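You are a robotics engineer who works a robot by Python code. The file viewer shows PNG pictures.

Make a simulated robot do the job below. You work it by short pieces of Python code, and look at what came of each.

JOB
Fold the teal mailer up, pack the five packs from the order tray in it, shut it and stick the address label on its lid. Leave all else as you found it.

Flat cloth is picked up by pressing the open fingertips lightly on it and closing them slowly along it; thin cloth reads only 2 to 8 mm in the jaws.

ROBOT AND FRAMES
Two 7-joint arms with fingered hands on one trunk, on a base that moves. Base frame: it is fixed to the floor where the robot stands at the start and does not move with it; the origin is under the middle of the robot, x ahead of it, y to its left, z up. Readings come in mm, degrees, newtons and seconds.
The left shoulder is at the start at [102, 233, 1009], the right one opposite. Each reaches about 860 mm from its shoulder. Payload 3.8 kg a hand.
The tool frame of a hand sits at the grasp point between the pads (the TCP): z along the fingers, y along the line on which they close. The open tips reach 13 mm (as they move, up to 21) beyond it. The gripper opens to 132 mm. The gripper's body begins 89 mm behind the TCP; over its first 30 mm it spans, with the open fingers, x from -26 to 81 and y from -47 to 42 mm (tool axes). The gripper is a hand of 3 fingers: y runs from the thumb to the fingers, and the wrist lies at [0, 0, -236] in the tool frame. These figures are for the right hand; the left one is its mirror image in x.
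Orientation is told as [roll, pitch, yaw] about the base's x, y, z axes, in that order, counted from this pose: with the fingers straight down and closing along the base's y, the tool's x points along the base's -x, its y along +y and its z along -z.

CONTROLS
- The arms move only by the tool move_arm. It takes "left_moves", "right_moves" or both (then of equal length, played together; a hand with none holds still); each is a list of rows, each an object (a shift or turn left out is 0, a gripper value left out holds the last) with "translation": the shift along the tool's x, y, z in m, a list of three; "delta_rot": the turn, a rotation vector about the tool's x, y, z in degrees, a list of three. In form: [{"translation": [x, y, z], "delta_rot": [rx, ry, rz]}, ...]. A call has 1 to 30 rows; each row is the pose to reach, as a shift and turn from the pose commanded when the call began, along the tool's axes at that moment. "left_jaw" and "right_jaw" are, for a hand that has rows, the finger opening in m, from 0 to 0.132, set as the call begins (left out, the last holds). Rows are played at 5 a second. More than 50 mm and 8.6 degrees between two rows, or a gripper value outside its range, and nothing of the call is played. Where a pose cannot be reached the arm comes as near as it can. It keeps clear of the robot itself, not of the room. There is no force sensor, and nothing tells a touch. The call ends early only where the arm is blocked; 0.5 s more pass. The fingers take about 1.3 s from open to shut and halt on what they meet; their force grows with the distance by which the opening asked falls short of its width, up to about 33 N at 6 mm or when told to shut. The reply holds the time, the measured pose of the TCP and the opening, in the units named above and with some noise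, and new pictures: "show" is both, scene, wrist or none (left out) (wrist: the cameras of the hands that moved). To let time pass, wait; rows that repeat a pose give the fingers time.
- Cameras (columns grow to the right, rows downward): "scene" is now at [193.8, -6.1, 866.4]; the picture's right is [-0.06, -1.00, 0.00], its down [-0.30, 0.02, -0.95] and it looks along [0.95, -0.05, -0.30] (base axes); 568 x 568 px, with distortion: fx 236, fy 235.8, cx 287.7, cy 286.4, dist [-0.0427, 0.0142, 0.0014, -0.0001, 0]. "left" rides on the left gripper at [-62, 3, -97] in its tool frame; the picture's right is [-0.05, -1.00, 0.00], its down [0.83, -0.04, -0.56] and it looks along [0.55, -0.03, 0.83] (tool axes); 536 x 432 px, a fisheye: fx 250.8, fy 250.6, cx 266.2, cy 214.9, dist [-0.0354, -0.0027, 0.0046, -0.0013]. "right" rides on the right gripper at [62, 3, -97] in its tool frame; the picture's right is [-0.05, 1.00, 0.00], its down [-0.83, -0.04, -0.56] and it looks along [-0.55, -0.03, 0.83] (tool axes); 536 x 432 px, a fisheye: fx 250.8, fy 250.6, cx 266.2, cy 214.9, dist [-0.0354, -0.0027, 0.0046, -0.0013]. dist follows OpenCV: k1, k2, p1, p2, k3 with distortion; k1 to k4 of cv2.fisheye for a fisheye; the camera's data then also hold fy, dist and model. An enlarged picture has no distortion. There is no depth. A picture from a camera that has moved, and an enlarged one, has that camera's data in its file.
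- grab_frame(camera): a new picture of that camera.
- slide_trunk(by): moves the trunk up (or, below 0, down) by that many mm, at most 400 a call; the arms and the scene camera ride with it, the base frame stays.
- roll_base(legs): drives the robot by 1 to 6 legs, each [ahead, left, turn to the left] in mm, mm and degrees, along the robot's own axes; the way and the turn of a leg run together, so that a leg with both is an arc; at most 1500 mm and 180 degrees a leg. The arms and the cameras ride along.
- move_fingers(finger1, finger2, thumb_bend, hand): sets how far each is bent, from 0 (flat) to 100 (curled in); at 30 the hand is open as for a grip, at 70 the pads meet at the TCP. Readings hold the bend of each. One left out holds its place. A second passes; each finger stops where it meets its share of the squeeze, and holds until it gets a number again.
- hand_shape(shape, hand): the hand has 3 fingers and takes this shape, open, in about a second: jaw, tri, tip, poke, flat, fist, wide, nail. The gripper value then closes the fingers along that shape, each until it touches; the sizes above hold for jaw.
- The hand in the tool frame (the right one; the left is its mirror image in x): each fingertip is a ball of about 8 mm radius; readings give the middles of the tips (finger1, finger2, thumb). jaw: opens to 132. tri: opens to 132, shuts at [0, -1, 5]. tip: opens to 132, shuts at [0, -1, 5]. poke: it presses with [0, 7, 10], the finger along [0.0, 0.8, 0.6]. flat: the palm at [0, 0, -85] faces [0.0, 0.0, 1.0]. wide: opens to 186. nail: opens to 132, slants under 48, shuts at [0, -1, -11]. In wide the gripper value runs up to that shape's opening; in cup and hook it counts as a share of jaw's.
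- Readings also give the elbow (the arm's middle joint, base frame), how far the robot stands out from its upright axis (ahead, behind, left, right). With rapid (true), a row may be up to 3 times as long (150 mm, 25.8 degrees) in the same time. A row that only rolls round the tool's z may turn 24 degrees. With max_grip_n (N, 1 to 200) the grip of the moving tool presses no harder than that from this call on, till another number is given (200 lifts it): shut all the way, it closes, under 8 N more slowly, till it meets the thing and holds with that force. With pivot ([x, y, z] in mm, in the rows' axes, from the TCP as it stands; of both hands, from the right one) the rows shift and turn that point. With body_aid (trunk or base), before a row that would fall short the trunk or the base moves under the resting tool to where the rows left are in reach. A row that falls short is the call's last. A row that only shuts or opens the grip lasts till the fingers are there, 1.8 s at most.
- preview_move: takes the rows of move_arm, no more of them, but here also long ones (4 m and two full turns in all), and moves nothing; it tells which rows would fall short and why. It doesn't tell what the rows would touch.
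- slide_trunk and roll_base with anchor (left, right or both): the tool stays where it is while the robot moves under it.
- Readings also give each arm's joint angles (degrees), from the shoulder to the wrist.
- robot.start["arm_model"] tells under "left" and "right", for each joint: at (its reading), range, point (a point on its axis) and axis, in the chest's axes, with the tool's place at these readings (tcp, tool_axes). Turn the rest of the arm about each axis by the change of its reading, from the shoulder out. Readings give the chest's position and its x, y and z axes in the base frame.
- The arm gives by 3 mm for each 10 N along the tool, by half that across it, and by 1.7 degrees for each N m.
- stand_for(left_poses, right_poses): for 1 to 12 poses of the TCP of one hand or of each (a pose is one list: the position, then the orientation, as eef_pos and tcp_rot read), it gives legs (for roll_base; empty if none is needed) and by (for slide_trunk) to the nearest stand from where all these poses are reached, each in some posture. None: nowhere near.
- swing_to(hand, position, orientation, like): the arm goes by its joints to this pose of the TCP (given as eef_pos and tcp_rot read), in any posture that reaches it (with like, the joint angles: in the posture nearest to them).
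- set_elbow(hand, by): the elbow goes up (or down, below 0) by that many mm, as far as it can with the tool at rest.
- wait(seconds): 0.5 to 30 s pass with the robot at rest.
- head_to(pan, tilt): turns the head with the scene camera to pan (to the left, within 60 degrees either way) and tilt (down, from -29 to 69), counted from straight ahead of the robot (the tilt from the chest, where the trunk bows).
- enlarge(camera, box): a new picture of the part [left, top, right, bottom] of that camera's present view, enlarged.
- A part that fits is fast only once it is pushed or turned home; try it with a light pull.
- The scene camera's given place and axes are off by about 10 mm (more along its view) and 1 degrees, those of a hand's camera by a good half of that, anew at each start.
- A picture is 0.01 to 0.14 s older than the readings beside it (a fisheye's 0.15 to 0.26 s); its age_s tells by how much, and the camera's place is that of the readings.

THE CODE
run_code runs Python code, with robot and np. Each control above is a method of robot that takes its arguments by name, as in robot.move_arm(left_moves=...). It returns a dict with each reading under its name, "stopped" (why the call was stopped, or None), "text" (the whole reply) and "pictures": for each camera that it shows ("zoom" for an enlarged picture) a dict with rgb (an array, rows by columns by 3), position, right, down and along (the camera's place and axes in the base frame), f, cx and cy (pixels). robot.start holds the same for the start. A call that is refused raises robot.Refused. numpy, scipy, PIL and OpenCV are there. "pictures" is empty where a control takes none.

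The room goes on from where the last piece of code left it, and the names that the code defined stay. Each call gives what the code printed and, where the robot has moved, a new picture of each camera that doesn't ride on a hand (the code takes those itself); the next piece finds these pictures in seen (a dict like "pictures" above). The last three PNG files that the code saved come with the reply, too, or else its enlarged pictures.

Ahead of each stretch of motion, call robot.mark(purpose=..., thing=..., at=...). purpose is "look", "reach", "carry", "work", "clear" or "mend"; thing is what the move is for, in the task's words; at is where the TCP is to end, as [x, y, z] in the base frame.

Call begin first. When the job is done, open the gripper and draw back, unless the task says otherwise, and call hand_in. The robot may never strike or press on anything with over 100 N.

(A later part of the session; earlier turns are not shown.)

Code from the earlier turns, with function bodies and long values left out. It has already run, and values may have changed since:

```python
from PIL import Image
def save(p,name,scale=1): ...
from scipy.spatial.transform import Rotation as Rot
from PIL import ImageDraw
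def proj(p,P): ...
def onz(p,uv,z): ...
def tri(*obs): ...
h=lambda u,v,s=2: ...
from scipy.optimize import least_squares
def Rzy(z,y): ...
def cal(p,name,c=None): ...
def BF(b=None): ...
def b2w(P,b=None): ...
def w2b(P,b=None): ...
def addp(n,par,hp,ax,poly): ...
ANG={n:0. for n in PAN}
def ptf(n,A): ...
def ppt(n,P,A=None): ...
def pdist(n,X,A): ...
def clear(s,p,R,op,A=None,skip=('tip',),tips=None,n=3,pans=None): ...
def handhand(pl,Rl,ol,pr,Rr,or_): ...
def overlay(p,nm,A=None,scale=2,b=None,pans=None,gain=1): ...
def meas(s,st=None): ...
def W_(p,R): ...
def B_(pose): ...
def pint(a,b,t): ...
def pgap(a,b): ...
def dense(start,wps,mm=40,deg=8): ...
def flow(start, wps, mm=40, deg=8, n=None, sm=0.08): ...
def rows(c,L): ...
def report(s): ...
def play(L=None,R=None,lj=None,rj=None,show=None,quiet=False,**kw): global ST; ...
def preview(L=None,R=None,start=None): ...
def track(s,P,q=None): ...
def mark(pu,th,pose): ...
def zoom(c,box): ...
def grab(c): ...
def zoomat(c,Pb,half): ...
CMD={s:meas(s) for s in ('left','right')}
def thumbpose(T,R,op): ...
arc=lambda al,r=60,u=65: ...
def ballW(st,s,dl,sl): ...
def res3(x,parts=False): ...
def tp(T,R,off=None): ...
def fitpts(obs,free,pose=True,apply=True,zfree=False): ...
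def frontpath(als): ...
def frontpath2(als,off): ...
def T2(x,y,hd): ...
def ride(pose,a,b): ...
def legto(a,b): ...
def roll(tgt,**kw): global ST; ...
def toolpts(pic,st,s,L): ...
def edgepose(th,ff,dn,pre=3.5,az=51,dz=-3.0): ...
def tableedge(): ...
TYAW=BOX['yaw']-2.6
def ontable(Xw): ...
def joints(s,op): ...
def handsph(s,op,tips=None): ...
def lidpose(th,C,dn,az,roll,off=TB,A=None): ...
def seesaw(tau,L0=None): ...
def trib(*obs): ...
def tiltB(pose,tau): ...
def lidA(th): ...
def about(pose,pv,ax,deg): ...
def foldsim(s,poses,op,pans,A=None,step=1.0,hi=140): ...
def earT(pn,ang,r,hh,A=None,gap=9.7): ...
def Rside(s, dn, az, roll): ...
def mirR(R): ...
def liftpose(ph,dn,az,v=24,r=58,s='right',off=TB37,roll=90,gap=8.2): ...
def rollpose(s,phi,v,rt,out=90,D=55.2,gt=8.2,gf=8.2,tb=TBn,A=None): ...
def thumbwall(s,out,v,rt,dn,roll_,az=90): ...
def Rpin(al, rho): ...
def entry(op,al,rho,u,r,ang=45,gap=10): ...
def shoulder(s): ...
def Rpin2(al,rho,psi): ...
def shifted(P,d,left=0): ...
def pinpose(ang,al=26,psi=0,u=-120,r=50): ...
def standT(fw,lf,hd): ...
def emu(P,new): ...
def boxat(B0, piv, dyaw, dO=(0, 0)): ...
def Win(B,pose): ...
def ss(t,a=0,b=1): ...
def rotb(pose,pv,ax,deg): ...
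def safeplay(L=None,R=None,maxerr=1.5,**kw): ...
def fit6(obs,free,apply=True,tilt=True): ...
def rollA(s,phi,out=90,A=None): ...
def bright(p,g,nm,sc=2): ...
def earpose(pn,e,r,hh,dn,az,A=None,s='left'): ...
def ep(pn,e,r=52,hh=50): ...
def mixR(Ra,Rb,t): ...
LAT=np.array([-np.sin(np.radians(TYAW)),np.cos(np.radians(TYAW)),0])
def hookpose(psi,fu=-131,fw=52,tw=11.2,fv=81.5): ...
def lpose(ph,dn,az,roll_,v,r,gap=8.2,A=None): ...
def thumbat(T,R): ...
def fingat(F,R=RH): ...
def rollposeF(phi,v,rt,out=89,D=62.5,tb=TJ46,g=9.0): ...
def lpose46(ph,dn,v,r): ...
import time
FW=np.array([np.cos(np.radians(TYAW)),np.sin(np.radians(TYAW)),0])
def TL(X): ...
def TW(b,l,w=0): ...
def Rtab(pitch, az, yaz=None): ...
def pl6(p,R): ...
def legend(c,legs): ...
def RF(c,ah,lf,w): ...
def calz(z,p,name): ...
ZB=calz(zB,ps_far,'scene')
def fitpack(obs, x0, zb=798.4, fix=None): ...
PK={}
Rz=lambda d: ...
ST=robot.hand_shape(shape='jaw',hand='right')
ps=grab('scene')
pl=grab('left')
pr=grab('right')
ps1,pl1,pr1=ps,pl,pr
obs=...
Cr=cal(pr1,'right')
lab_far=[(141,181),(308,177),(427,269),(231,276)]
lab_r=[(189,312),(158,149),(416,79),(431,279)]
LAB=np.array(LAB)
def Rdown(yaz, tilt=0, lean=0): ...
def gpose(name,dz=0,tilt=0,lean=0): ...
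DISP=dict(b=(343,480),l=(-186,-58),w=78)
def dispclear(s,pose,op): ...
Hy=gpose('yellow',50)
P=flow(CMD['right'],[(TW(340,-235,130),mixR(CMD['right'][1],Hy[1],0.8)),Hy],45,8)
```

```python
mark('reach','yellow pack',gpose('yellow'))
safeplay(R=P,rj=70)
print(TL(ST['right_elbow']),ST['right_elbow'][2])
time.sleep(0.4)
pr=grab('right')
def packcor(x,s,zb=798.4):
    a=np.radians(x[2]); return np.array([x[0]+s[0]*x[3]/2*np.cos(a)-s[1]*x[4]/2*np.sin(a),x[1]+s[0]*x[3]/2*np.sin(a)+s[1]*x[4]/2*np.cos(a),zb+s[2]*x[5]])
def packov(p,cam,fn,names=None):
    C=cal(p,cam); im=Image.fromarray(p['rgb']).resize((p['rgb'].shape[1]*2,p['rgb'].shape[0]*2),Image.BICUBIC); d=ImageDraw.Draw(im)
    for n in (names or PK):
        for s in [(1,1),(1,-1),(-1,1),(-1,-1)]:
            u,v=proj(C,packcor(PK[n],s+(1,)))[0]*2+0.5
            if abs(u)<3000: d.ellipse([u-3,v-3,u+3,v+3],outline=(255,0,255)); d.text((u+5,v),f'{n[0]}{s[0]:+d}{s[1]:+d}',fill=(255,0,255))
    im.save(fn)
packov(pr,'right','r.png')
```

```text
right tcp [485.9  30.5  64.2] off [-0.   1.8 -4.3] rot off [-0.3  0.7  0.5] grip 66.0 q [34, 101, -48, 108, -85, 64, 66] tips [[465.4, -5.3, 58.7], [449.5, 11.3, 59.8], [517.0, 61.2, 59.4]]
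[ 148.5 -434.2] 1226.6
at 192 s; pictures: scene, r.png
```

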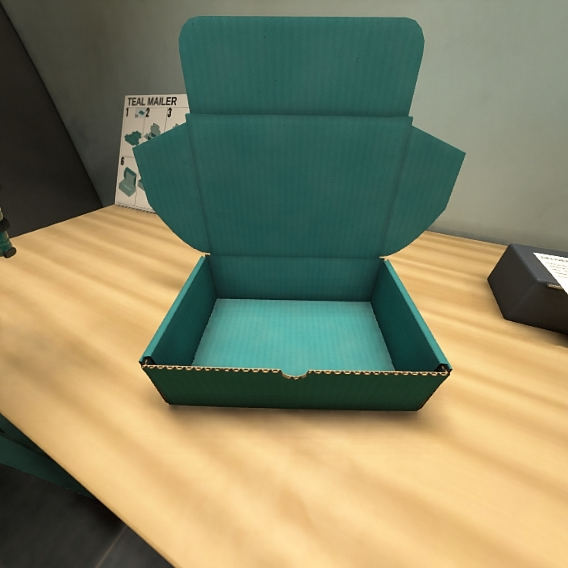

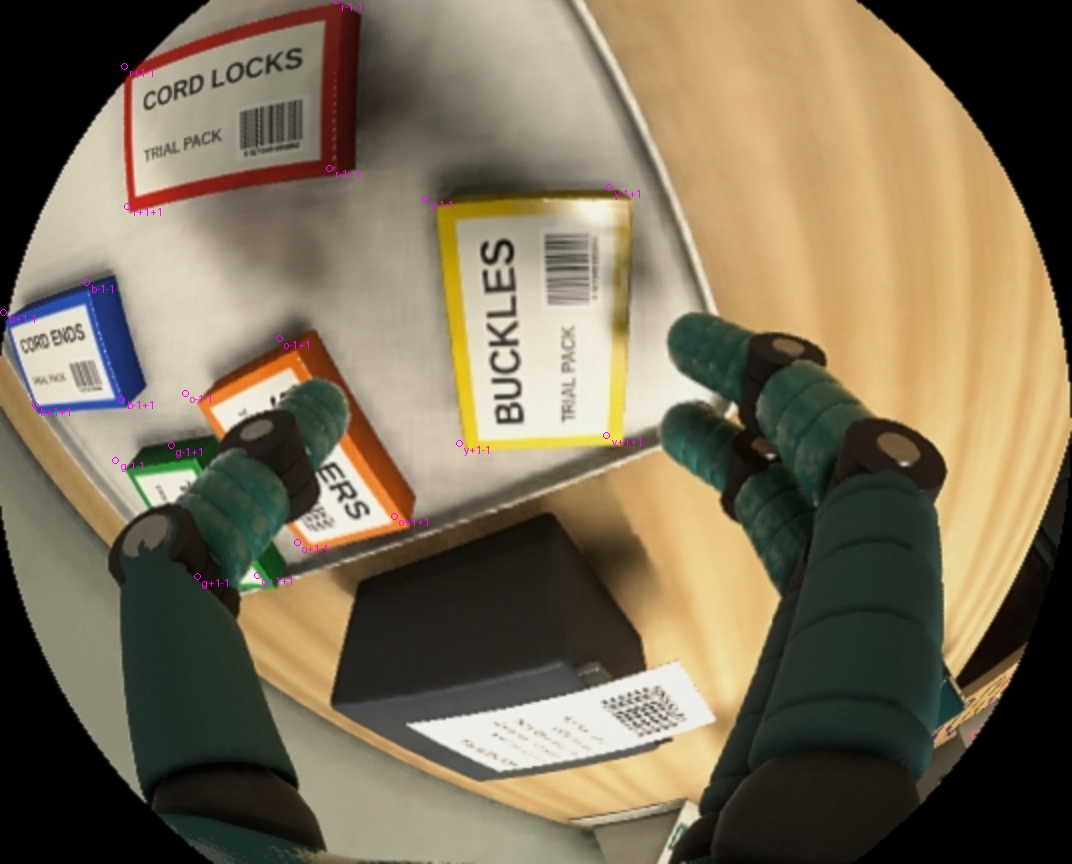

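```python
CMD['right']=meas('right')
pr2=pr; C=cal(pr2,'right')
O2={'yellow':[((1,-1,1),(466,450)),((1,1,1),(620,444)),((-1,-1,1),(437,205)),((-1,1,1),(633,198))],
'red':[((1,1,1),(131,211)),((1,-1,1),(124,72)),((-1,1,1),(336,176)),((-1,-1,1),(340,8)),((-1,1,0),(356,170)),((-1,-1,0),(361,10))],
'blue':[((-1,-1,1),(88,287)),((-1,1,1),(126,405)),((1,1,1),(39,411)),((1,-1,1),(7,318)),((-1,-1,0),(114,276)),((-1,1,0),(146,385))],
'orange':[((-1,-1,1),(199,398)),((-1,1,1),(294,347)),((1,1,1),(404,524)),((1,-1,1),(310,549)),((-1,1,0),(314,330)),((1,1,0),(415,496))],
'green':[((-1,-1,1),(127,466)),((-1,-1,0),(141,446)),((-1,1,0),(214,435)),((1,1,1),(268,586)),((1,1,0),(285,566))]}
PK0=dict(PK)
for n,o in O2.items():
    print(n,end=' '); PK[n]=fitpack([(C,s,np.ravel(h(*uv))) for s,uv in o],PK0[n],fix={5:17.5})
```

```text
yellow [ 645.9 -520.2   46.3   81.5   52.6   17.5] table [ 350.  -263.4] yaw rel 66.6 res 0.2
red [ 655.3 -644.8  -48.9   82.    52.8   16.9] table [ 402.  -376.9] yaw rel -28.6 res 1.7
blue [ 788.8 -676.7  -45.7   79.9   52.6   16.7] table [ 538.4 -360.5] yaw rel -25.4 res 0.9
orange [ 742.1 -550.2   63.7   81.    50.3   17.2] table [ 450.6 -258. ] yaw rel 84.0 res 0.9
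green [ 823.5 -573.6   49.9   81.3   51.6   16.4] table [ 535.1 -251.8] yaw rel 70.2 res 2.2
at 192 s; pictures: none, as the robot has not moved
```

```python
for uv in [(578,0),(640,130),(700,285),(660,445),(500,505),(330,565)]: print(TL(onz(C,np.array([np.ravel(h(*uv))]),807)[0]))
def packdist(x,X):
    a=np.radians(x[2]); d=X-np.array([x[0],x[1],798.4+x[5]/2]); l=np.c_[d[:,0]*np.cos(a)+d[:,1]*np.sin(a),-d[:,0]*np.sin(a)+d[:,1]*np.cos(a),d[:,2]]
    return np.linalg.norm(np.maximum(0,np.abs(l)-np.array([x[3],x[4],x[5]])/2),axis=1)
order=['yellow','orange','green','red','blue']
for i,n in enumerate(order):
    G=gpose(n); S,nm=handsph('right',66); X=G[0]+S[:,:3]@G[1].T
    low=X[:,2]-S[:,3]<809
    print(n,{m:round(float((packdist(PK[m],X)-S[:,3]).min()),1) for m in order[i:]},'behind range',np.round([min(ontable(x)-r for x,r in zip(X[low],S[low,3])),max(ontable(x)+r for x,r in zip(X[low],S[low,3]))]),'lowest',(X[:,2]-S[:,3]).min().round(1))
Rpl=Rzy([0,0,-1.],[0,-1.,0])
PLC=[(-44,82,0),(44,82,0),(-44,82,1),(44,82,1),(0,82,2)]
for u,v,k in PLC:
    pb=np.array([u,v,3+16.5+17.2*k+0.5]); print(pb,clear('right',pb,Rpl,70,ANG),track('right',dense(CMD['right'],[W_(pb,Rpl)],30,8)))
```

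```text
[ 296.9 -351. ]
[ 298.1 -306.9]
[ 298.1 -254.8]
[ 329.6 -201.7]
[ 395.4 -202. ]
[ 487.6 -201.2]
yellow {'yellow': 6.5, 'orange': 23.1, 'green': 95.0, 'red': 45.9, 'blue': 115.2} behind range [299. 396.] lowest 800.7
orange {'orange': 7.7, 'green': 0.8, 'red': 65.1, 'blue': 51.3} behind range [400. 500.] lowest 800.7
green {'green': 7.0, 'red': 118.2, 'blue': 65.3} behind range [484. 582.] lowest 800.7
red {'red': 6.4, 'blue': 65.1} behind range [364. 430.] lowest 800.7
blue {'blue': 6.5} behind range [502. 564.] lowest 800.7
[-44.  82.  20.] [(13.1, 'base', 'f1d'), (16.1, 'table', 'f1d'), (19.3, 'back', 'thm')] (array([ 90.,  23., -89.,  91., -98.,  74.,  88.]), np.float64(0.0), np.float64(21.3))
[44. 82. 20.] [(13.1, 'base', 'f1d'), (16.1, 'table', 'f1d'), (19.3, 'back', 'thm')] (array([  84.,   38.,  -86.,  103., -102.,   76.,   85.]), np.float64(0.0), np.float64(22.4))
[-44.   82.   37.2] [(20.1, 'lid', 'thm'), (20.2, 'back', 'thm'), (24.2, 'front', 'f1m')] (array([ 92.,  24., -88.,  92., -96.,  74.,  89.]), np.float64(0.0), np.float64(20.9))
[44.  82.  37.2] [(20.1, 'lid', 'thm'), (20.2, 'back', 'thm'), (24.2, 'front', 'f1m')] (array([  86.,   39.,  -85.,  105., -100.,   76.,   86.]), np.float64(0.0), np.float64(21.8))
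[ 0.  82.  54.4] [(21.1, 'back', 'thm'), (21.1, 'lid', 'thm'), (25.5, 'front', 'f1m')] (array([ 91.,  32., -87., 100., -96.,  75.,  88.]), np.float64(0.0), np.float64(20.9))
at 192 s; pictures: none, as the robot has not moved
```

```python
G=gpose('yellow'); G=(G[0]-1.0*G[1][:,1]+np.array([0,0,0.5]),G[1])
mark('reach','yellow pack',G)
safeplay(R=[pint(CMD['right'],G,t) for t in (0.5,0.85,1.0)],rj=63)
print(ST['right_eef_pos'],G[0].round(1))
play(R=[CMD['right']],rj=0,max_grip_n=15)
time.sleep(0.3); pr=grab('right'); save(pr,'r.png',2); print(ST['right_fingertips'])
```

```text
right tcp [482.6  31.   21.4] off [0.7 2.3 2.4] rot off [-0.4  0.1  0.1] grip 61.7 q [33, 96, -50, 107, -92, 62, 70] tips [[463.1, -4.3, 17.2], [447.2, 13.9, 17.3], [512.0, 58.0, 17.3]]
[649.0, -521.5, 817.8] [ 646.6 -520.9  815.4]
  right tcp [480.8  32.9  21.4] off [-1.   4.2  2.4] rot off [-0.2 -0.1  0.2] grip 52.4 q [33, 96, -50, 107, -92, 62, 71] tips [[463.6, 1.4, 16.4], [447.5, 18.4, 16.1], [506.0, 56.0, 16.9]]
[[11.3, 34.1, 5.1], [-12.2, 34.2, 5.3], [0.4, -34.2, 4.4]]
at 194 s; pictures: scene, r.png
```

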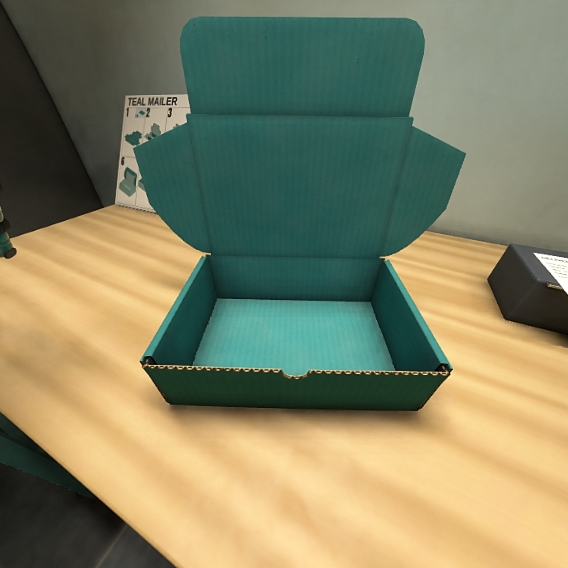

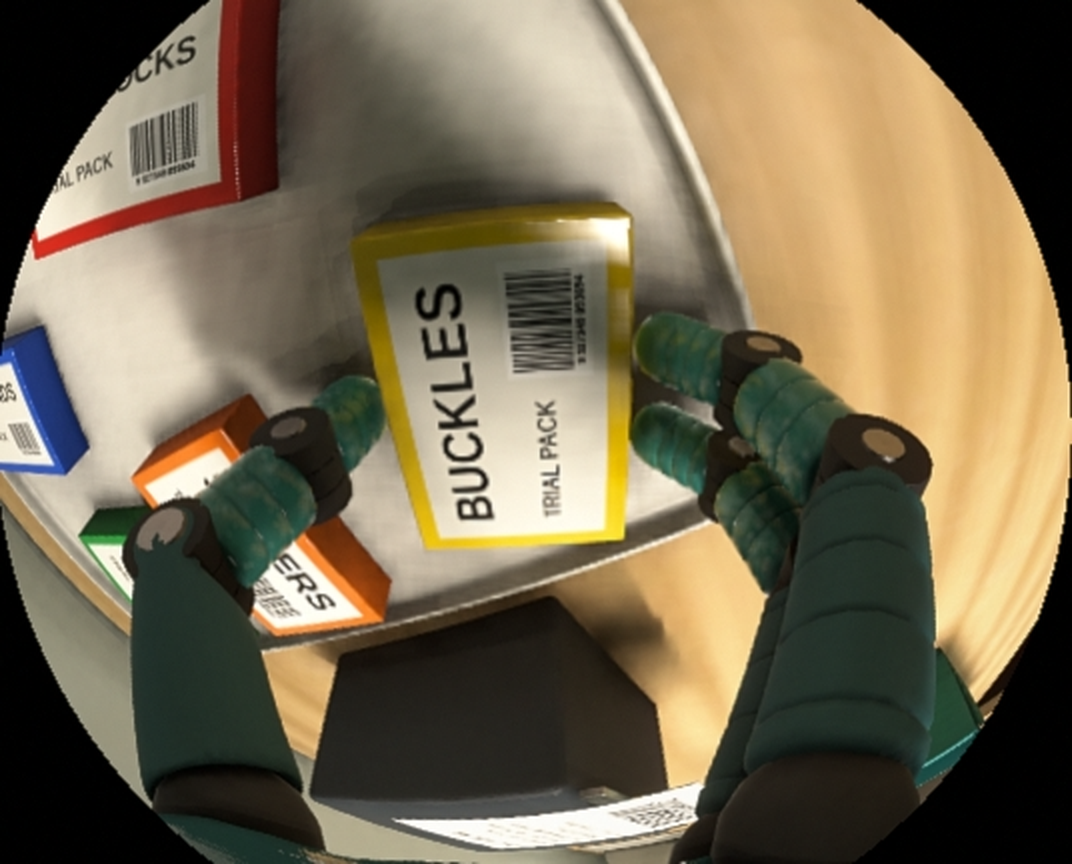

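```python
def packinhand(p,pts,L=81,Wd=52.3):
    C=cal(p,'right'); M=meas('right')
    def f(x):
        Q=Rot.from_rotvec(np.radians(x[3:])).as_matrix(); r=[]
        for s,uv in pts:
            X=M[0]+M[1]@(x[:3]+Q@np.array([-s[0]*L/2,s[1]*Wd/2,0])); r+=list(proj(C,X)[0]-np.ravel(h(*uv)))
        return np.r_[r,x[3:5]*0.1]
    s=least_squares(f,np.zeros(6)); print('top centre in tool',s.x.round(1),'res px',np.abs(s.fun).max().round(1),'top z',(M[0]+M[1]@s.x[:3])[2].round(1)); return s.x
packinhand(pr,[((-1,-1),(352,240)),((-1,1),(633,220)),((1,-1),(425,549)),((1,1),(624,540))])
```

```text
top centre in tool [ 2.2  0.1  0.6 -0.3 -0.2 -0.1] res px 1.1 top z 817.2
at 194 s; pictures: none, as the robot has not moved
```

```python
def packbox(pose,ph=0.6):
    # smallest gaps of the held pack to dispenser and mailer panels
    g=np.array([[x,y,z] for x in (-41,-20,0,20,41) for y in (-26,0,26) for z in (ph,ph+17.2)],float); X=pose[0]+g@pose[1].T
    b=np.array([ontable(x) for x in X]); l=X@LAT; w=X[:,2]-796.4
    d=np.sqrt(np.maximum(0,np.maximum(DISP['b'][0]-b,b-DISP['b'][1]))**2+np.maximum(0,np.maximum(DISP['l'][0]-l,l-DISP['l'][1]))**2+np.maximum(0,w-DISP['w'])**2).min()
    Xb=np.array([w2b(x) for x in X]); m=min((pdist(pn,Xb,ANG).min(),pn) for pn in ('front','back','lid','outR','topR','inR','inL','flR'))
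    return round(float(d)),round(float(m[0])),m[1]
def carrypath(place,start=None,via=None):
    S0=start or CMD['right']; T=W_(np.array(place,float),Rpl)
    wps=[(S0[0]+np.array([0,0,75.])-8*FW,S0[1])]
    if via is not None: wps.append((via,mixR(S0[1],T[1],0.25)))
    wps+=[(b2w(np.array([250,70,128.])),mixR(S0[1],T[1],0.75)),(b2w(np.array([place[0]+38,80,122.])),T[1]),(b2w(np.array([place[0]+3,place[1],max(80,place[2]+30)])),T[1]),(T[0]+np.array([0,0,8.]),T[1])]
    return flow(S0,wps,44,8)+[T]
def checkpath(P,op,held=True):
    for X in P:
        pb,Rb=B_(X); print(pb.round(),clear('right',pb,Rb,op,ANG,n=1,skip=('tip','base','table')),dispclear('right',X,op),packbox(X) if held else '')
P=carrypath((-45,82,21.0),via=TW(325,-215,122)); checkpath(P,53); preview(None,P)
```

```text
[479.  25.  62.] [(58.2, 'table', 'f1d')] (49.0, 'f2d') (29, 297, 'flR')
[458.  23. 100.] [(96.1, 'table', 'f1d')] (44.7, 'f2tip') (20, 272, 'flR')
[419.  28. 118.] [(113.7, 'table', 'f1d')] (35.1, 'thtip') (22, 237, 'flR')
[376.  38. 124.] [(119.4, 'table', 'f1d')] (31.5, 'thtip') (28, 195, 'flR')
[334.  49. 125.] [(120.8, 'table', 'f1d')] (33.0, 'thtip') (30, 151, 'flR')
[291.  59. 127.] [(122.3, 'table', 'f1d')] (34.8, 'thtip') (32, 110, 'flR')
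[248.  67. 127.] [(86.5, 'flR', 'thm')] (47.3, 'thtip') (36, 78, 'flR')
[204.  72. 127.] [(51.1, 'flR', 'thm')] (82.6, 'thtip') (53, 45, 'topR')
[160.  73. 126.] [(40.3, 'flR', 'thm')] (123.8, 'thtip') (91, 29, 'topR')
[117.  75. 125.] [(38.3, 'flR', 'thm')] (166.9, 'thtip') (134, 28, 'topR')
[ 73.  77. 124.] [(36.4, 'lid', 'thm')] (200.3, 'cam') (177, 27, 'topR')
[ 29.  79. 122.] [(34.4, 'lid', 'thm')] (230.9, 'cam') (221, 54, 'inR')
[-12.  80. 107.] [(31.2, 'lid', 'thm')] (256.2, 'cam') (261, 58, 'lid')
[-37.  82.  72.] [(26.9, 'lid', 'thm')] (264.3, 'cam') (287, 40, 'inL')
[-45.  82.  29.] [(21.7, 'base', 'f1d')] (259.9, 'cam') (294, 32, 'inL')
[-45.  82.  21.] [(13.7, 'base', 'f1d')] (258.4, 'cam') (294, 32, 'inL')
every row is in reach
right fingertips at the last pose, as now bent (base frame): [[639.0, -7.0, 812.0], [638.0, 17.0, 812.0], [707.0, 9.0, 813.0]]
at 194 s; pictures: scene
```

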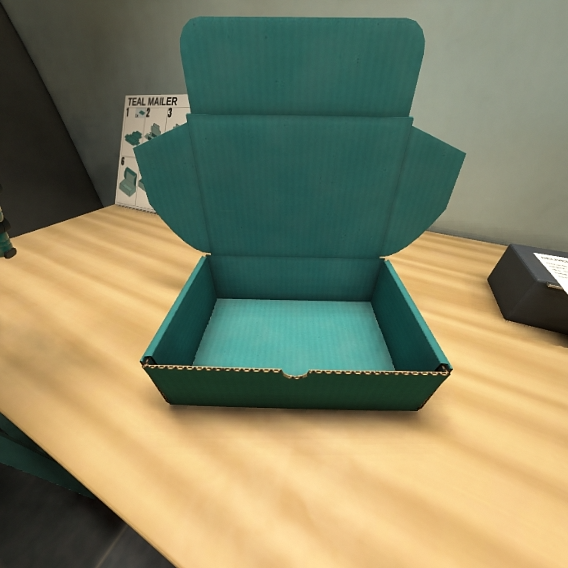

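```python
P=P[:-2]+[pint(P[-3],P[-2],0.65),P[-2],P[-1]]
mark('carry','yellow pack',P[-1])
safeplay(R=P)
time.sleep(0.3); pr=grab('right'); overlay(pr,'right',ANG).save('r.png'); print(ST['right_elbow'],w2b(np.array(ST['right_elbow'])).round())
```

```text
right tcp [-45.   83.7  21.2] off [0.  1.7 0.2] rot off [ 0.1 -0.  -0.3] grip 47.0 q [74, 20, -70, 90, -113, 91, 83] tips [[-32.7, 52.3, 16.4], [-56.7, 51.7, 16.2], [-44.5, 115.1, 16.8]]
[624.2, -287.7, 1062.1] [248.  20. 266.]
at 197 s; pictures: scene, r.png
```

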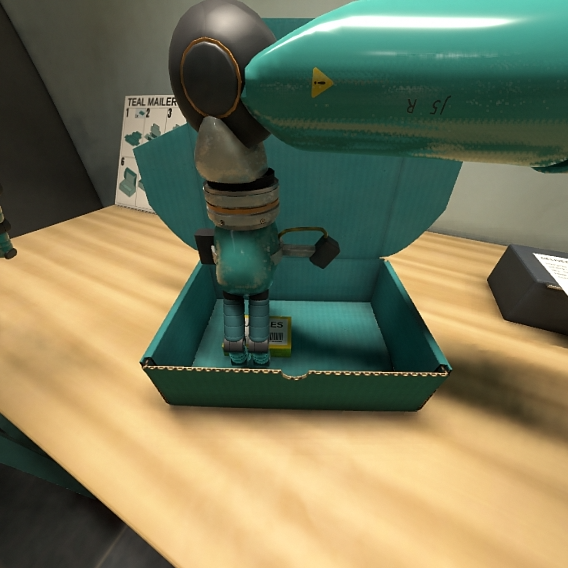

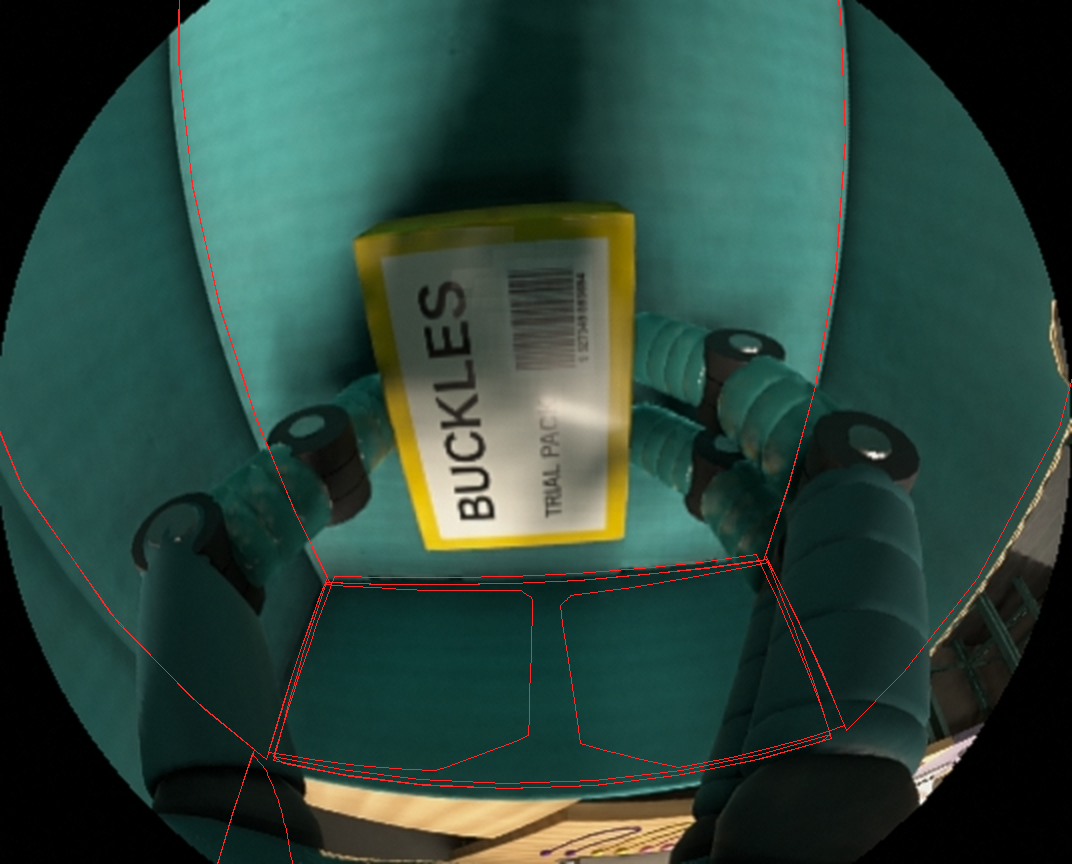

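```python
def backpath(G,hover=28,via=None):
    S0=CMD['right']; pb=B_(S0)[0]
    wps=[(b2w(np.array([pb[0]+3,pb[1],max(pb[2]+35,75)])),S0[1]),(b2w(np.array([pb[0]+35,80,112.])),S0[1]),(b2w(np.array([250,70,118.])),mixR(S0[1],G[1],0.25))]
    if via is not None: wps.append((via,mixR(S0[1],G[1],0.8)))
    H=(G[0]+np.array([0,0,hover]),G[1])
    wps+=[(G[0]+np.array([0,0,85.])-8*FW,G[1]),(H[0]+np.array([0,0,8.]),H[1])]
    return flow(S0,wps,46,8)+[H]
G=gpose('orange'); P=backpath(G,via=TW(400,-205,118)); checkpath(P,64,False)
mark('clear','yellow pack',CMD['right'])
play(R=[CMD['right']],rj=63)
mark('reach','orange pack',G)
safeplay(R=P)
print(TL(ST['right_elbow']))
time.sleep(0.5); pr=grab('right'); packov(pr,'right','r.png',order[1:])
```

```text
[-38.  82.  64.] [(23.9, 'lid', 'thm')] (262.4, 'cam') 
[-11.  80.  98.] [(28.3, 'lid', 'thm')] (251.6, 'cam') 
[ 30.  78. 112.] [(31.3, 'lid', 'thm')] (224.3, 'cam') 
[ 74.  77. 114.] [(33.2, 'lid', 'thm')] (192.5, 'cam') 
[118.  75. 115.] [(31.9, 'topR', 'thd')] (164.9, 'thtip') 
[162.  73. 116.] [(36.9, 'flR', 'thm')] (121.3, 'thtip') 
[206.  72. 117.] [(47.2, 'flR', 'thm')] (79.0, 'thtip') 
[249.  72. 118.] [(79.7, 'flR', 'thm')] (41.1, 'thtip') 
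[293.  76. 118.] [(112.7, 'flR', 'palm')] (25.8, 'thtip') 
[337.  82. 118.] [(113.9, 'table', 'f1d')] (25.8, 'thtip') 
[380.  88. 118.] [(113.9, 'table', 'f1d')] (25.8, 'thtip') 
[424.  95. 117.] [(113.0, 'table', 'f1d')] (24.8, 'f2tip') 
[467. 103. 113.] [(108.5, 'table', 'f1d')] (27.0, 'f2tip') 
[503. 114.  93.] [(88.7, 'table', 'f1d')] (40.4, 'f2tip') 
[517. 122.  54.] [(50.4, 'table', 'f1d')] (45.1, 'f2m') 
[517. 122.  46.] [(42.4, 'table', 'f1d')] (45.0, 'f2m') 
  right tcp [-44.9  83.9  21.1] off [0.1 1.9 0.1] rot off [ 0.1  0.1 -0.3] grip 62.2 q [74, 20, -70, 90, -113, 91, 83] tips [[-34.0, 45.0, 15.9], [-56.7, 44.7, 16.3], [-43.8, 124.5, 16.6]]
  right tcp [516.5 123.   46.5] off [-0.1  0.7  0. ] rot off [-0.2  0.2 -0.3] grip 62.4 q [44, 83, -48, 83, -91, 76, 41] tips [[506.8, 83.7, 41.6], [486.9, 94.7, 41.9], [537.5, 157.7, 41.7]]
[ 197.  -396.6]
at 202 s; pictures: scene, r.png
```

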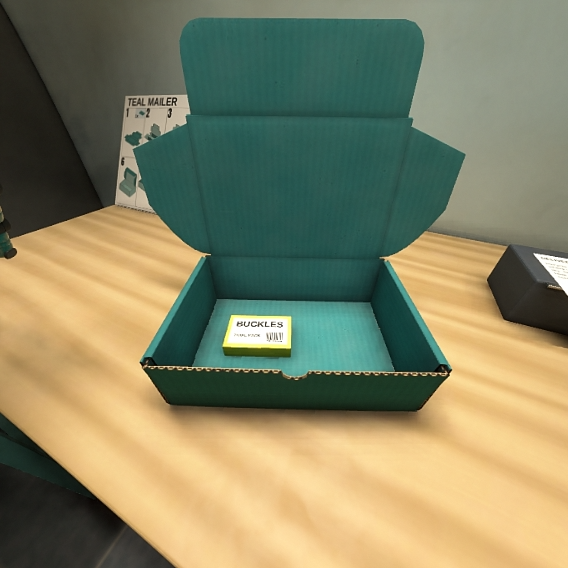

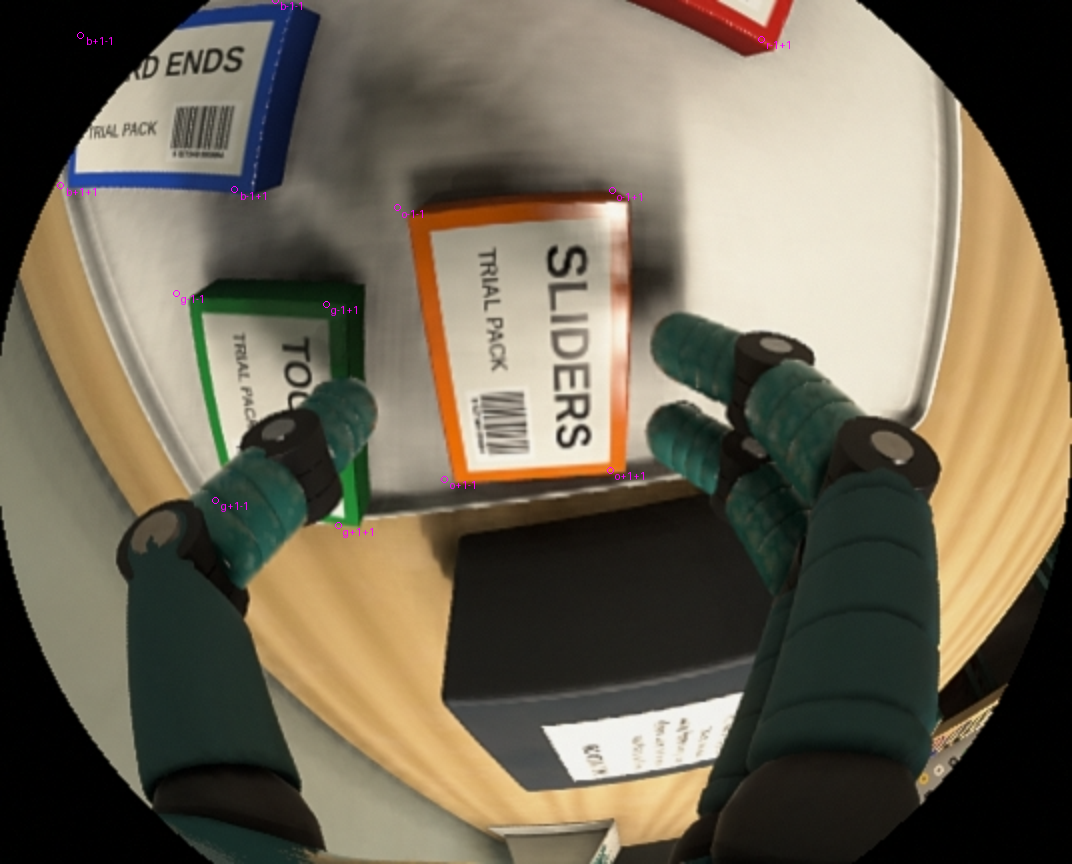

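```python
C=cal(pr,'right')
O3={'orange':[((-1,-1,1),(409,214)),((-1,1,1),(630,201)),((1,-1,1),(456,481)),((1,1,1),(625,472))],
'green':[((-1,-1,1),(188,298)),((-1,1,1),(346,306)),((1,1,1),(357,526)),((-1,-1,0),(216,280)),((-1,1,0),(364,285)),((1,1,0),(368,500))],
'blue':[((-1,1,1),(250,192)),((1,1,1),(68,185)),((-1,-1,1),(291,5)),((-1,1,0),(281,184)),((-1,-1,0),(320,14))]}
for n,o in O3.items():
    print(n,end=' '); PK[n]=fitpack([(C,s,np.ravel(h(*uv))) for s,uv in o],PK[n],fix={3:81,4:52.3,5:17.5})
G=gpose('orange',-0.5)
S,nm=handsph('right',62); X=G[0]+S[:,:3]@G[1].T; print({m:round(float((packdist(PK[m],X)-S[:,3]).min()),1) for m in order[1:]})
safeplay(R=[pint(CMD['right'],G,t) for t in (0.6,1.0)])
print(ST['right_eef_pos'],G[0].round(1))
play(R=[CMD['right']],rj=0,max_grip_n=15)
time.sleep(0.3); pr=grab('right'); save(pr,'r.png',2); print(ST['right_fingertips'])
```

```text
orange [ 739.7 -546.9   63.9   80.3   51.9   16.9] table [ 447.2 -255.8] yaw rel 84.2 res 0.4
green [ 819.2 -569.5   51.2   80.9   52.3   16.1] table [ 529.6 -249.4] yaw rel 71.5 res 0.8
blue [ 785.3 -672.4  -46.    80.3   51.5   17.4] table [ 533.6 -357.6] yaw rel -25.7 res 0.5
{'orange': 4.9, 'green': 0.5, 'red': 66.3, 'blue': 51.2}
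  right tcp [515.7 124.8  34.3] off [ 2.5  4.7 16.3] rot off [ 2.6 -1.3 -0.6] grip 61.6 q [42, 83, -48, 85, -94, 72, 43] tips [[506.0, 85.8, 27.2], [486.2, 96.8, 27.6], [535.3, 158.1, 34.7]]
[744.5, -549.1, 830.7] [ 739.7 -546.9  814.4]
  right tcp [516.9 125.3  36.3] off [ 3.7  5.2 18.3] rot off [ 2.7 -1.7 -0.6] grip 40.7 q [42, 83, -48, 86, -94, 72, 43] tips [[518.1, 102.1, 30.4], [497.6, 115.3, 30.4], [536.6, 158.4, 35.9]]
[[12.6, 19.8, 4.8], [-11.8, 18.6, 4.8], [0.5, -38.4, 2.5]]
at 205 s; pictures: scene, r.png
```

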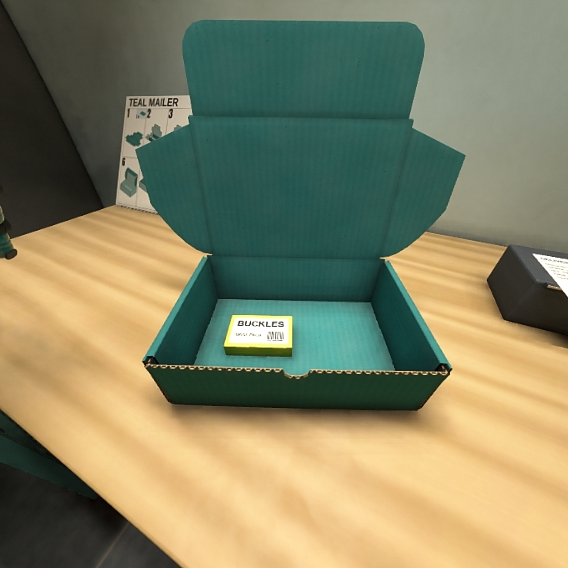

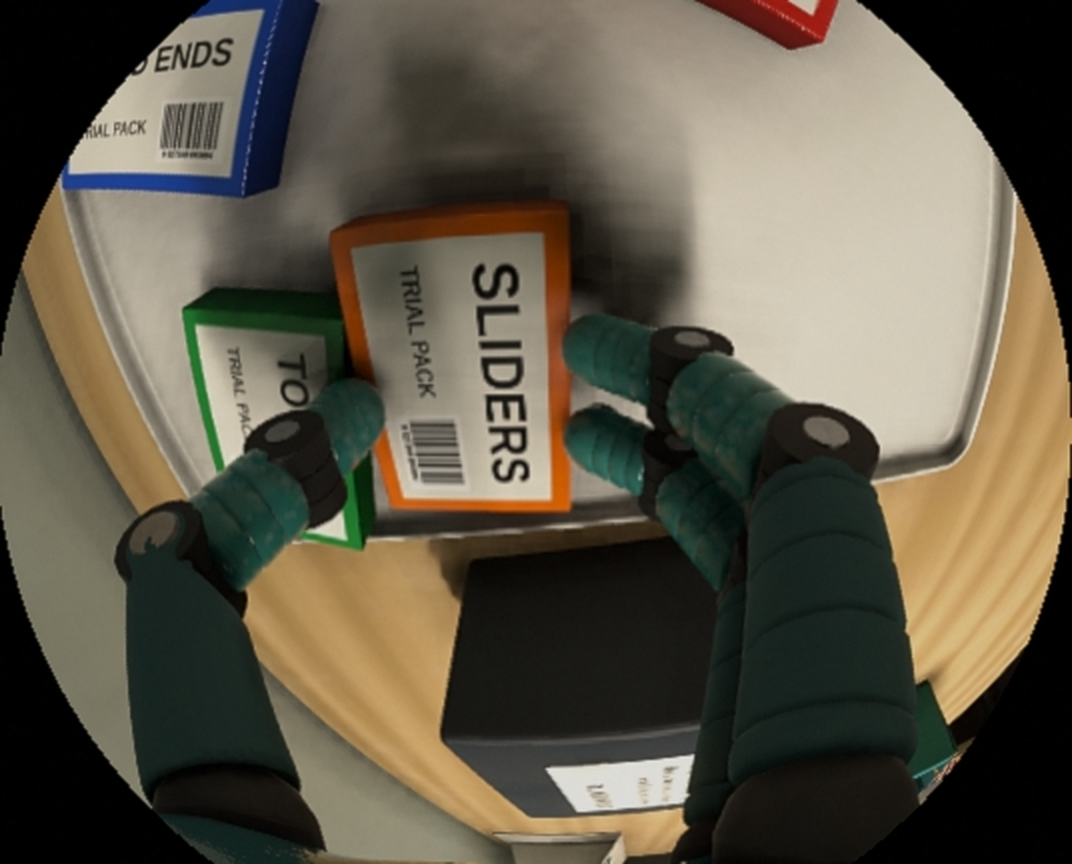

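```python
pr4=pr; C=cal(pr4,'right'); M=meas('right')
pts=[('green',(-1,-1,1),(183,310)),('green',(-1,1,1),(340,322)),('green',(1,1,1),(362,549)),('green',(-1,-1,0),(214,289)),('blue',(-1,1,1),(243,195)),('blue',(1,1,1),(63,187)),('blue',(-1,1,0),(278,187)),('red',(1,1,1),(824,42)),('red',(1,1,0),(791,48))]
for n,s,uv in pts: print(n,s,(proj(C,packcor(PK[n],s))[0]*2+0.5).round(),uv)
def f(x): return np.concatenate([proj(C,packcor(PK[n],s)+x)[0]-np.ravel(h(*uv)) for n,s,uv in pts[:7]])
s=least_squares(f,np.zeros(3)); print(s.x.round(1),np.abs(s.fun).max())
packinhand(pr4,[((-1,-1),(331,231)),((-1,1),(569,208)),((1,-1),(389,507)),((1,1),(570,511))])
for s_ in [(-1,1,1),(1,1,1)]: print('green edge in tool',((packcor(PK['green'],s_)-M[0])@M[1]).round(1))
print(ST['chest position'],ST['chest axes'],ST['right_bend'],ST['stopped'])
z=zoom('right',[130,160,230,260]); save(z,'a.png',2)
```

```text
green (-1, -1, 1) [189. 300.] (183, 310)
green (-1, 1, 1) [349. 313.] (340, 322)
green (1, 1, 1) [364. 543.] (362, 549)
green (-1, -1, 0) [219. 281.] (214, 289)
blue (-1, 1, 1) [249. 192.] (243, 195)
blue (1, 1, 1) [ 68. 183.] (63, 187)
blue (-1, 1, 0) [284. 182.] (278, 187)
red (1, 1, 1) [437. -93.] (824, 42)
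red (1, 1, 0) [453. -68.] (791, 48)
[1.1 0.5 2.5] 1.742541284156374
top centre in tool [ -1.1 -13.6  15.1  -2.9  -0.5   1.4] res px 1.0 top z 818.4
green edge in tool [ 17.9 -39.6  20.4]
green edge in tool [-61.2 -56.6  21.2]
[266.0, -61.7, 1178.3] [[0.986, 0.0688, -0.1518], [-0.0698, 0.9976, -0.0016], [0.1513, 0.0122, 0.9884]] [63.0, 63.0, 51.0] None
at 205 s; pictures: a.png
```

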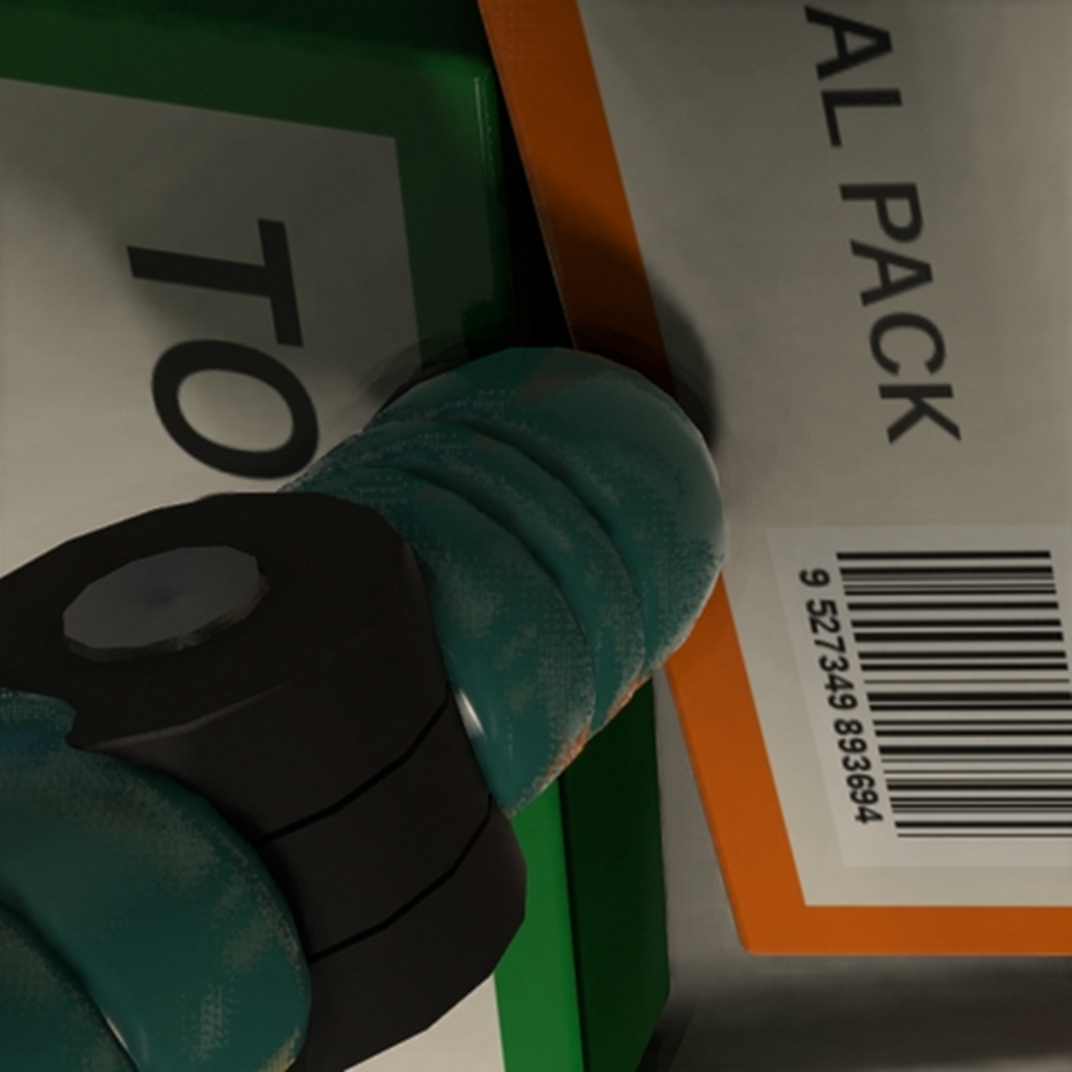

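```python
M=meas('right'); oc=M[0]+M[1]@np.array([-1.1,-13.6,15.1]); print(oc,TL(oc))
PK['orange']=np.r_[oc[:2]-np.array([1.1,0.5]),PK['orange'][2]-0.6,81,52.3,17]
R0=CMD['right'][1]
U=(np.array([M[0][0]-2,M[0][1]+1,815.5+17.5+9]),R0); A_=(np.r_[PK['orange'][:2],815.5+17.5+7],R0); D_=(np.r_[PK['orange'][:2],815.5+17.5-1],R0)
mark('mend','orange pack',D_)
safeplay(R=[U,A_,D_],rj=36)
time.sleep(0.5); ST=robot.wait(seconds=0.5); report('right')
pr=grab('right'); packov(pr,'right','r.png',order[1:])
```

```text
[ 758.46695576 -555.81956026  818.38081887] [ 467.9 -257.7]
  right tcp [524.9 140.   38.7] off [1.2 2.8 3.1] rot off [ 0.2 -0.1 -0.2] grip 34.8 q [46, 80, -48, 78, -93, 76, 38] tips [[522.6, 112.9, 33.5], [502.7, 124.5, 34.2], [538.2, 163.9, 34.0]]
  right tcp [525.  140.1  38.5] off [1.4 3.  2.9] rot off [ 0.3 -0.1 -0.2] grip 36.2 q [46, 80, -48, 78, -93, 76, 38] tips [[522.7, 113.1, 33.3], [501.0, 123.0, 33.8], [538.3, 164.1, 33.8]]
at 207 s; pictures: scene, r.png
```

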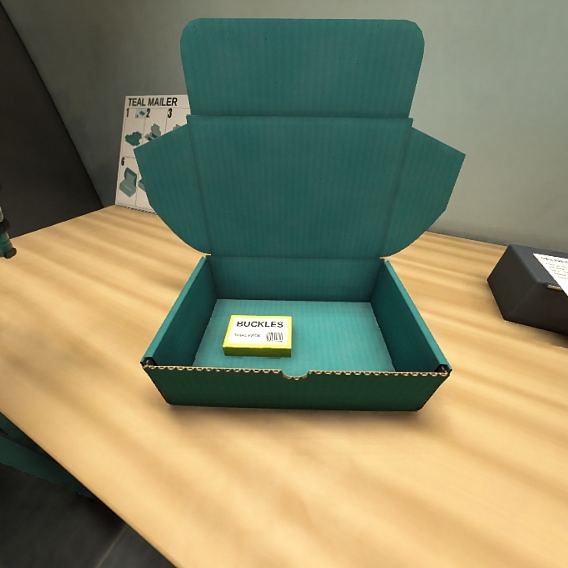

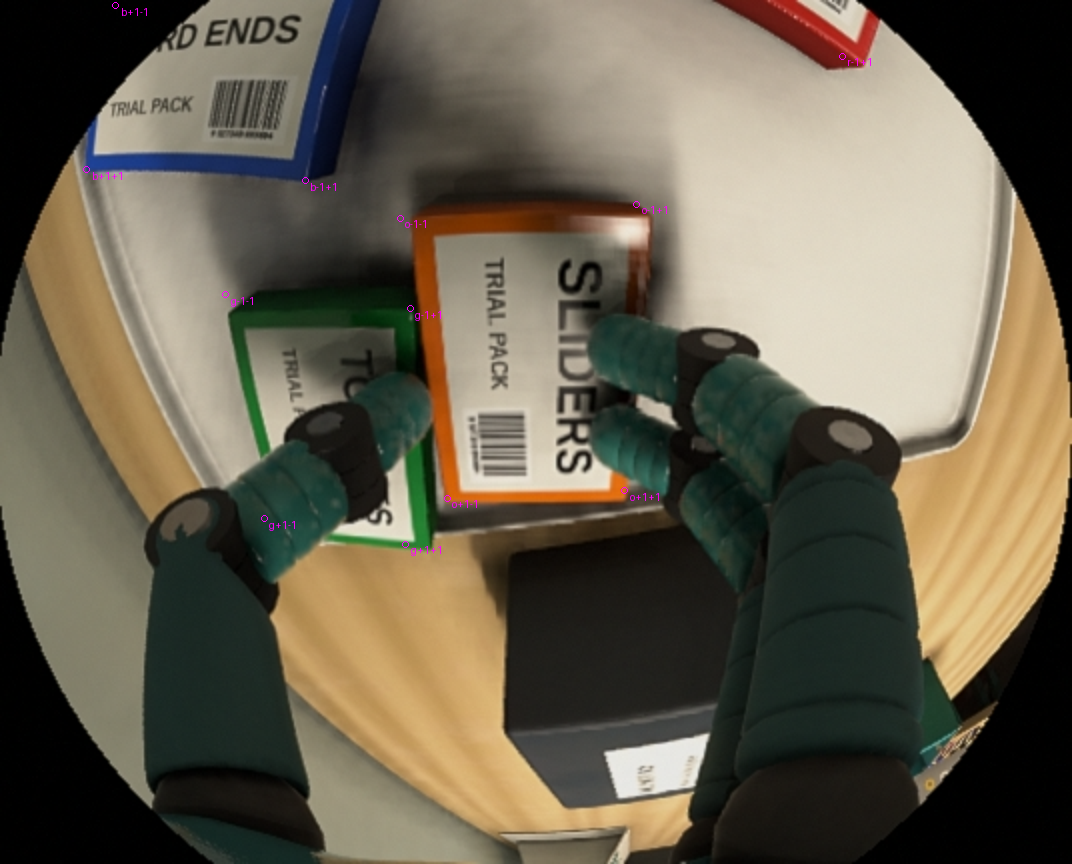

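```python
C=cal(pr,'right'); M=meas('right')
x=packinhand(pr,[((-1,-1),(412,223)),((-1,1),(651,212)),((1,-1),(447,503)),((1,1),(637,499))])
zt=(M[0]+M[1]@x[:3])[2]
for uv in [(229,314),(400,310),(431,548),(415,395)]: print(((onz(C,np.array([np.ravel(h(*uv))]),zt)[0]-M[0])@M[1]).round(1))
print(ST['right_fingertips'])
z=zoom('right',[150,130,270,290]); bright(z,1.8,'a.png')
```

```text
top centre in tool [-0.8  5.6 17.3 -1.1 -0.2  1.2] res px 3.0 top z 817.6
[ 25.3 -73.1  17.7]
[ 19.5 -25.2  17.5]
[-59.2 -31.6  17.5]
[ -3.4 -25.4  17.5]
[[11.4, 24.7, 5.1], [-12.4, 26.8, 4.6], [-0.3, -27.4, 4.8]]
at 207 s; pictures: a.png
```

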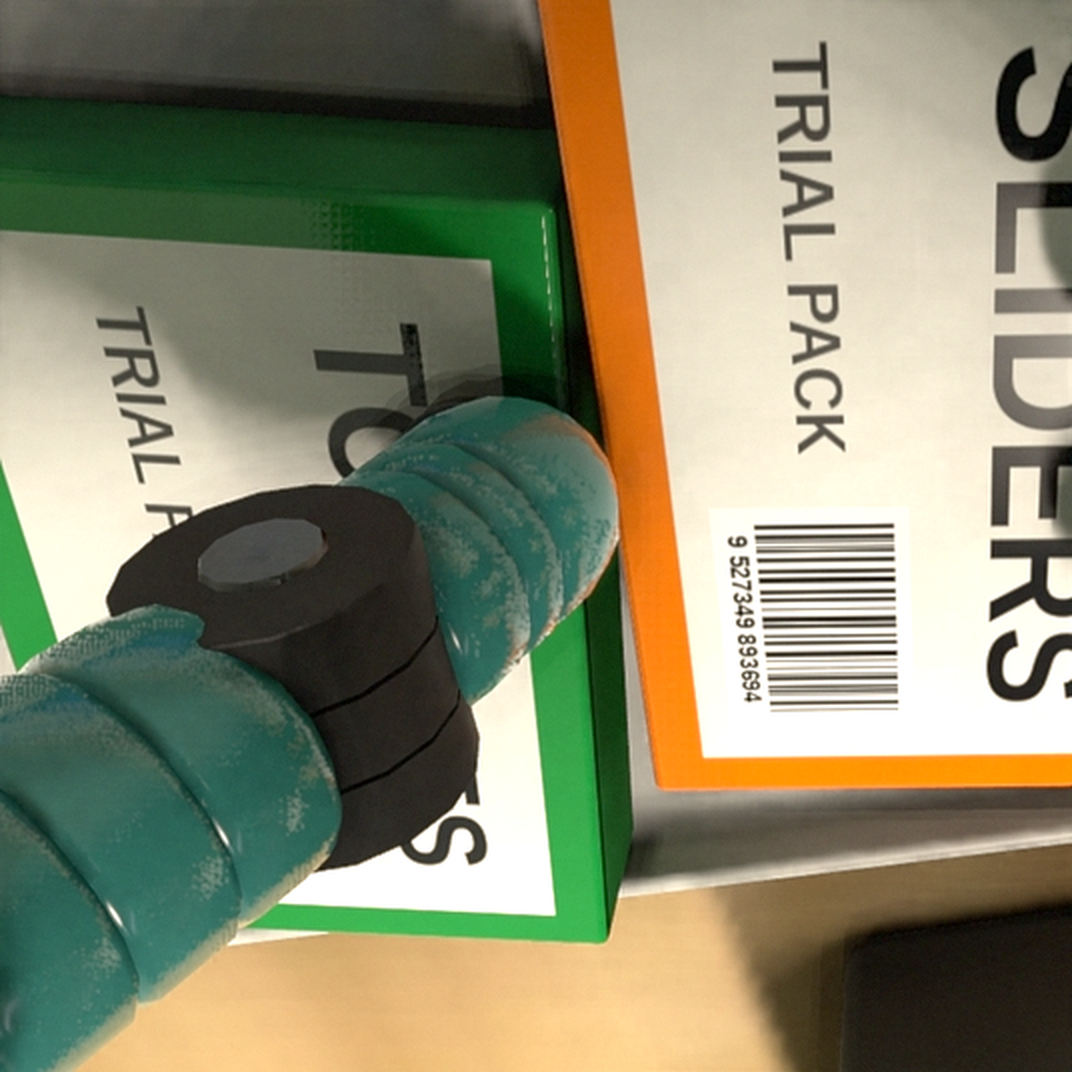

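```python
oc=M[0]+M[1]@x[:3]; R0=CMD['right'][1]; yv=R0[:,1]
off=M[0]-CMD['right'][0]; off[2]=0
c0=np.r_[(oc-off*0.5)[:2],796.4+36.6]
Z=np.array([0,0,1.])
safeplay(R=[(CMD['right'][0]+9*Z,R0)])
safeplay(R=[(c0+8*Z,R0),(c0+3*Z,R0),(c0,R0),(c0+8*yv,R0),(c0+26*yv,R0),(c0+42*yv,R0),(c0+44*yv+4*Z,R0),(c0+44*yv+14*Z,R0)],rj=16)
time.sleep(0.5); pr=grab('right'); packov(pr,'right','r.png',order[1:])
```

```text
right tcp [524.4 140.   43.8] off [ 0.7  2.8 -0.8] rot off [-0.  -0.1 -0.1] grip 36.0 q [46, 80, -48, 78, -92, 77, 38] tips [[521.6, 110.4, 38.5], [501.2, 122.7, 38.0], [537.6, 164.0, 39.0]]
  right tcp [500.4  97.5  51.1] off [1.1 1.6 0.5] rot off [-0.  -0.1 -0.1] grip 17.1 q [42, 88, -49, 93, -90, 73, 46] tips [[503.1, 78.0, 45.7], [481.9, 89.4, 45.3], [509.1, 112.1, 46.7]]
at 211 s; pictures: scene, r.png
```

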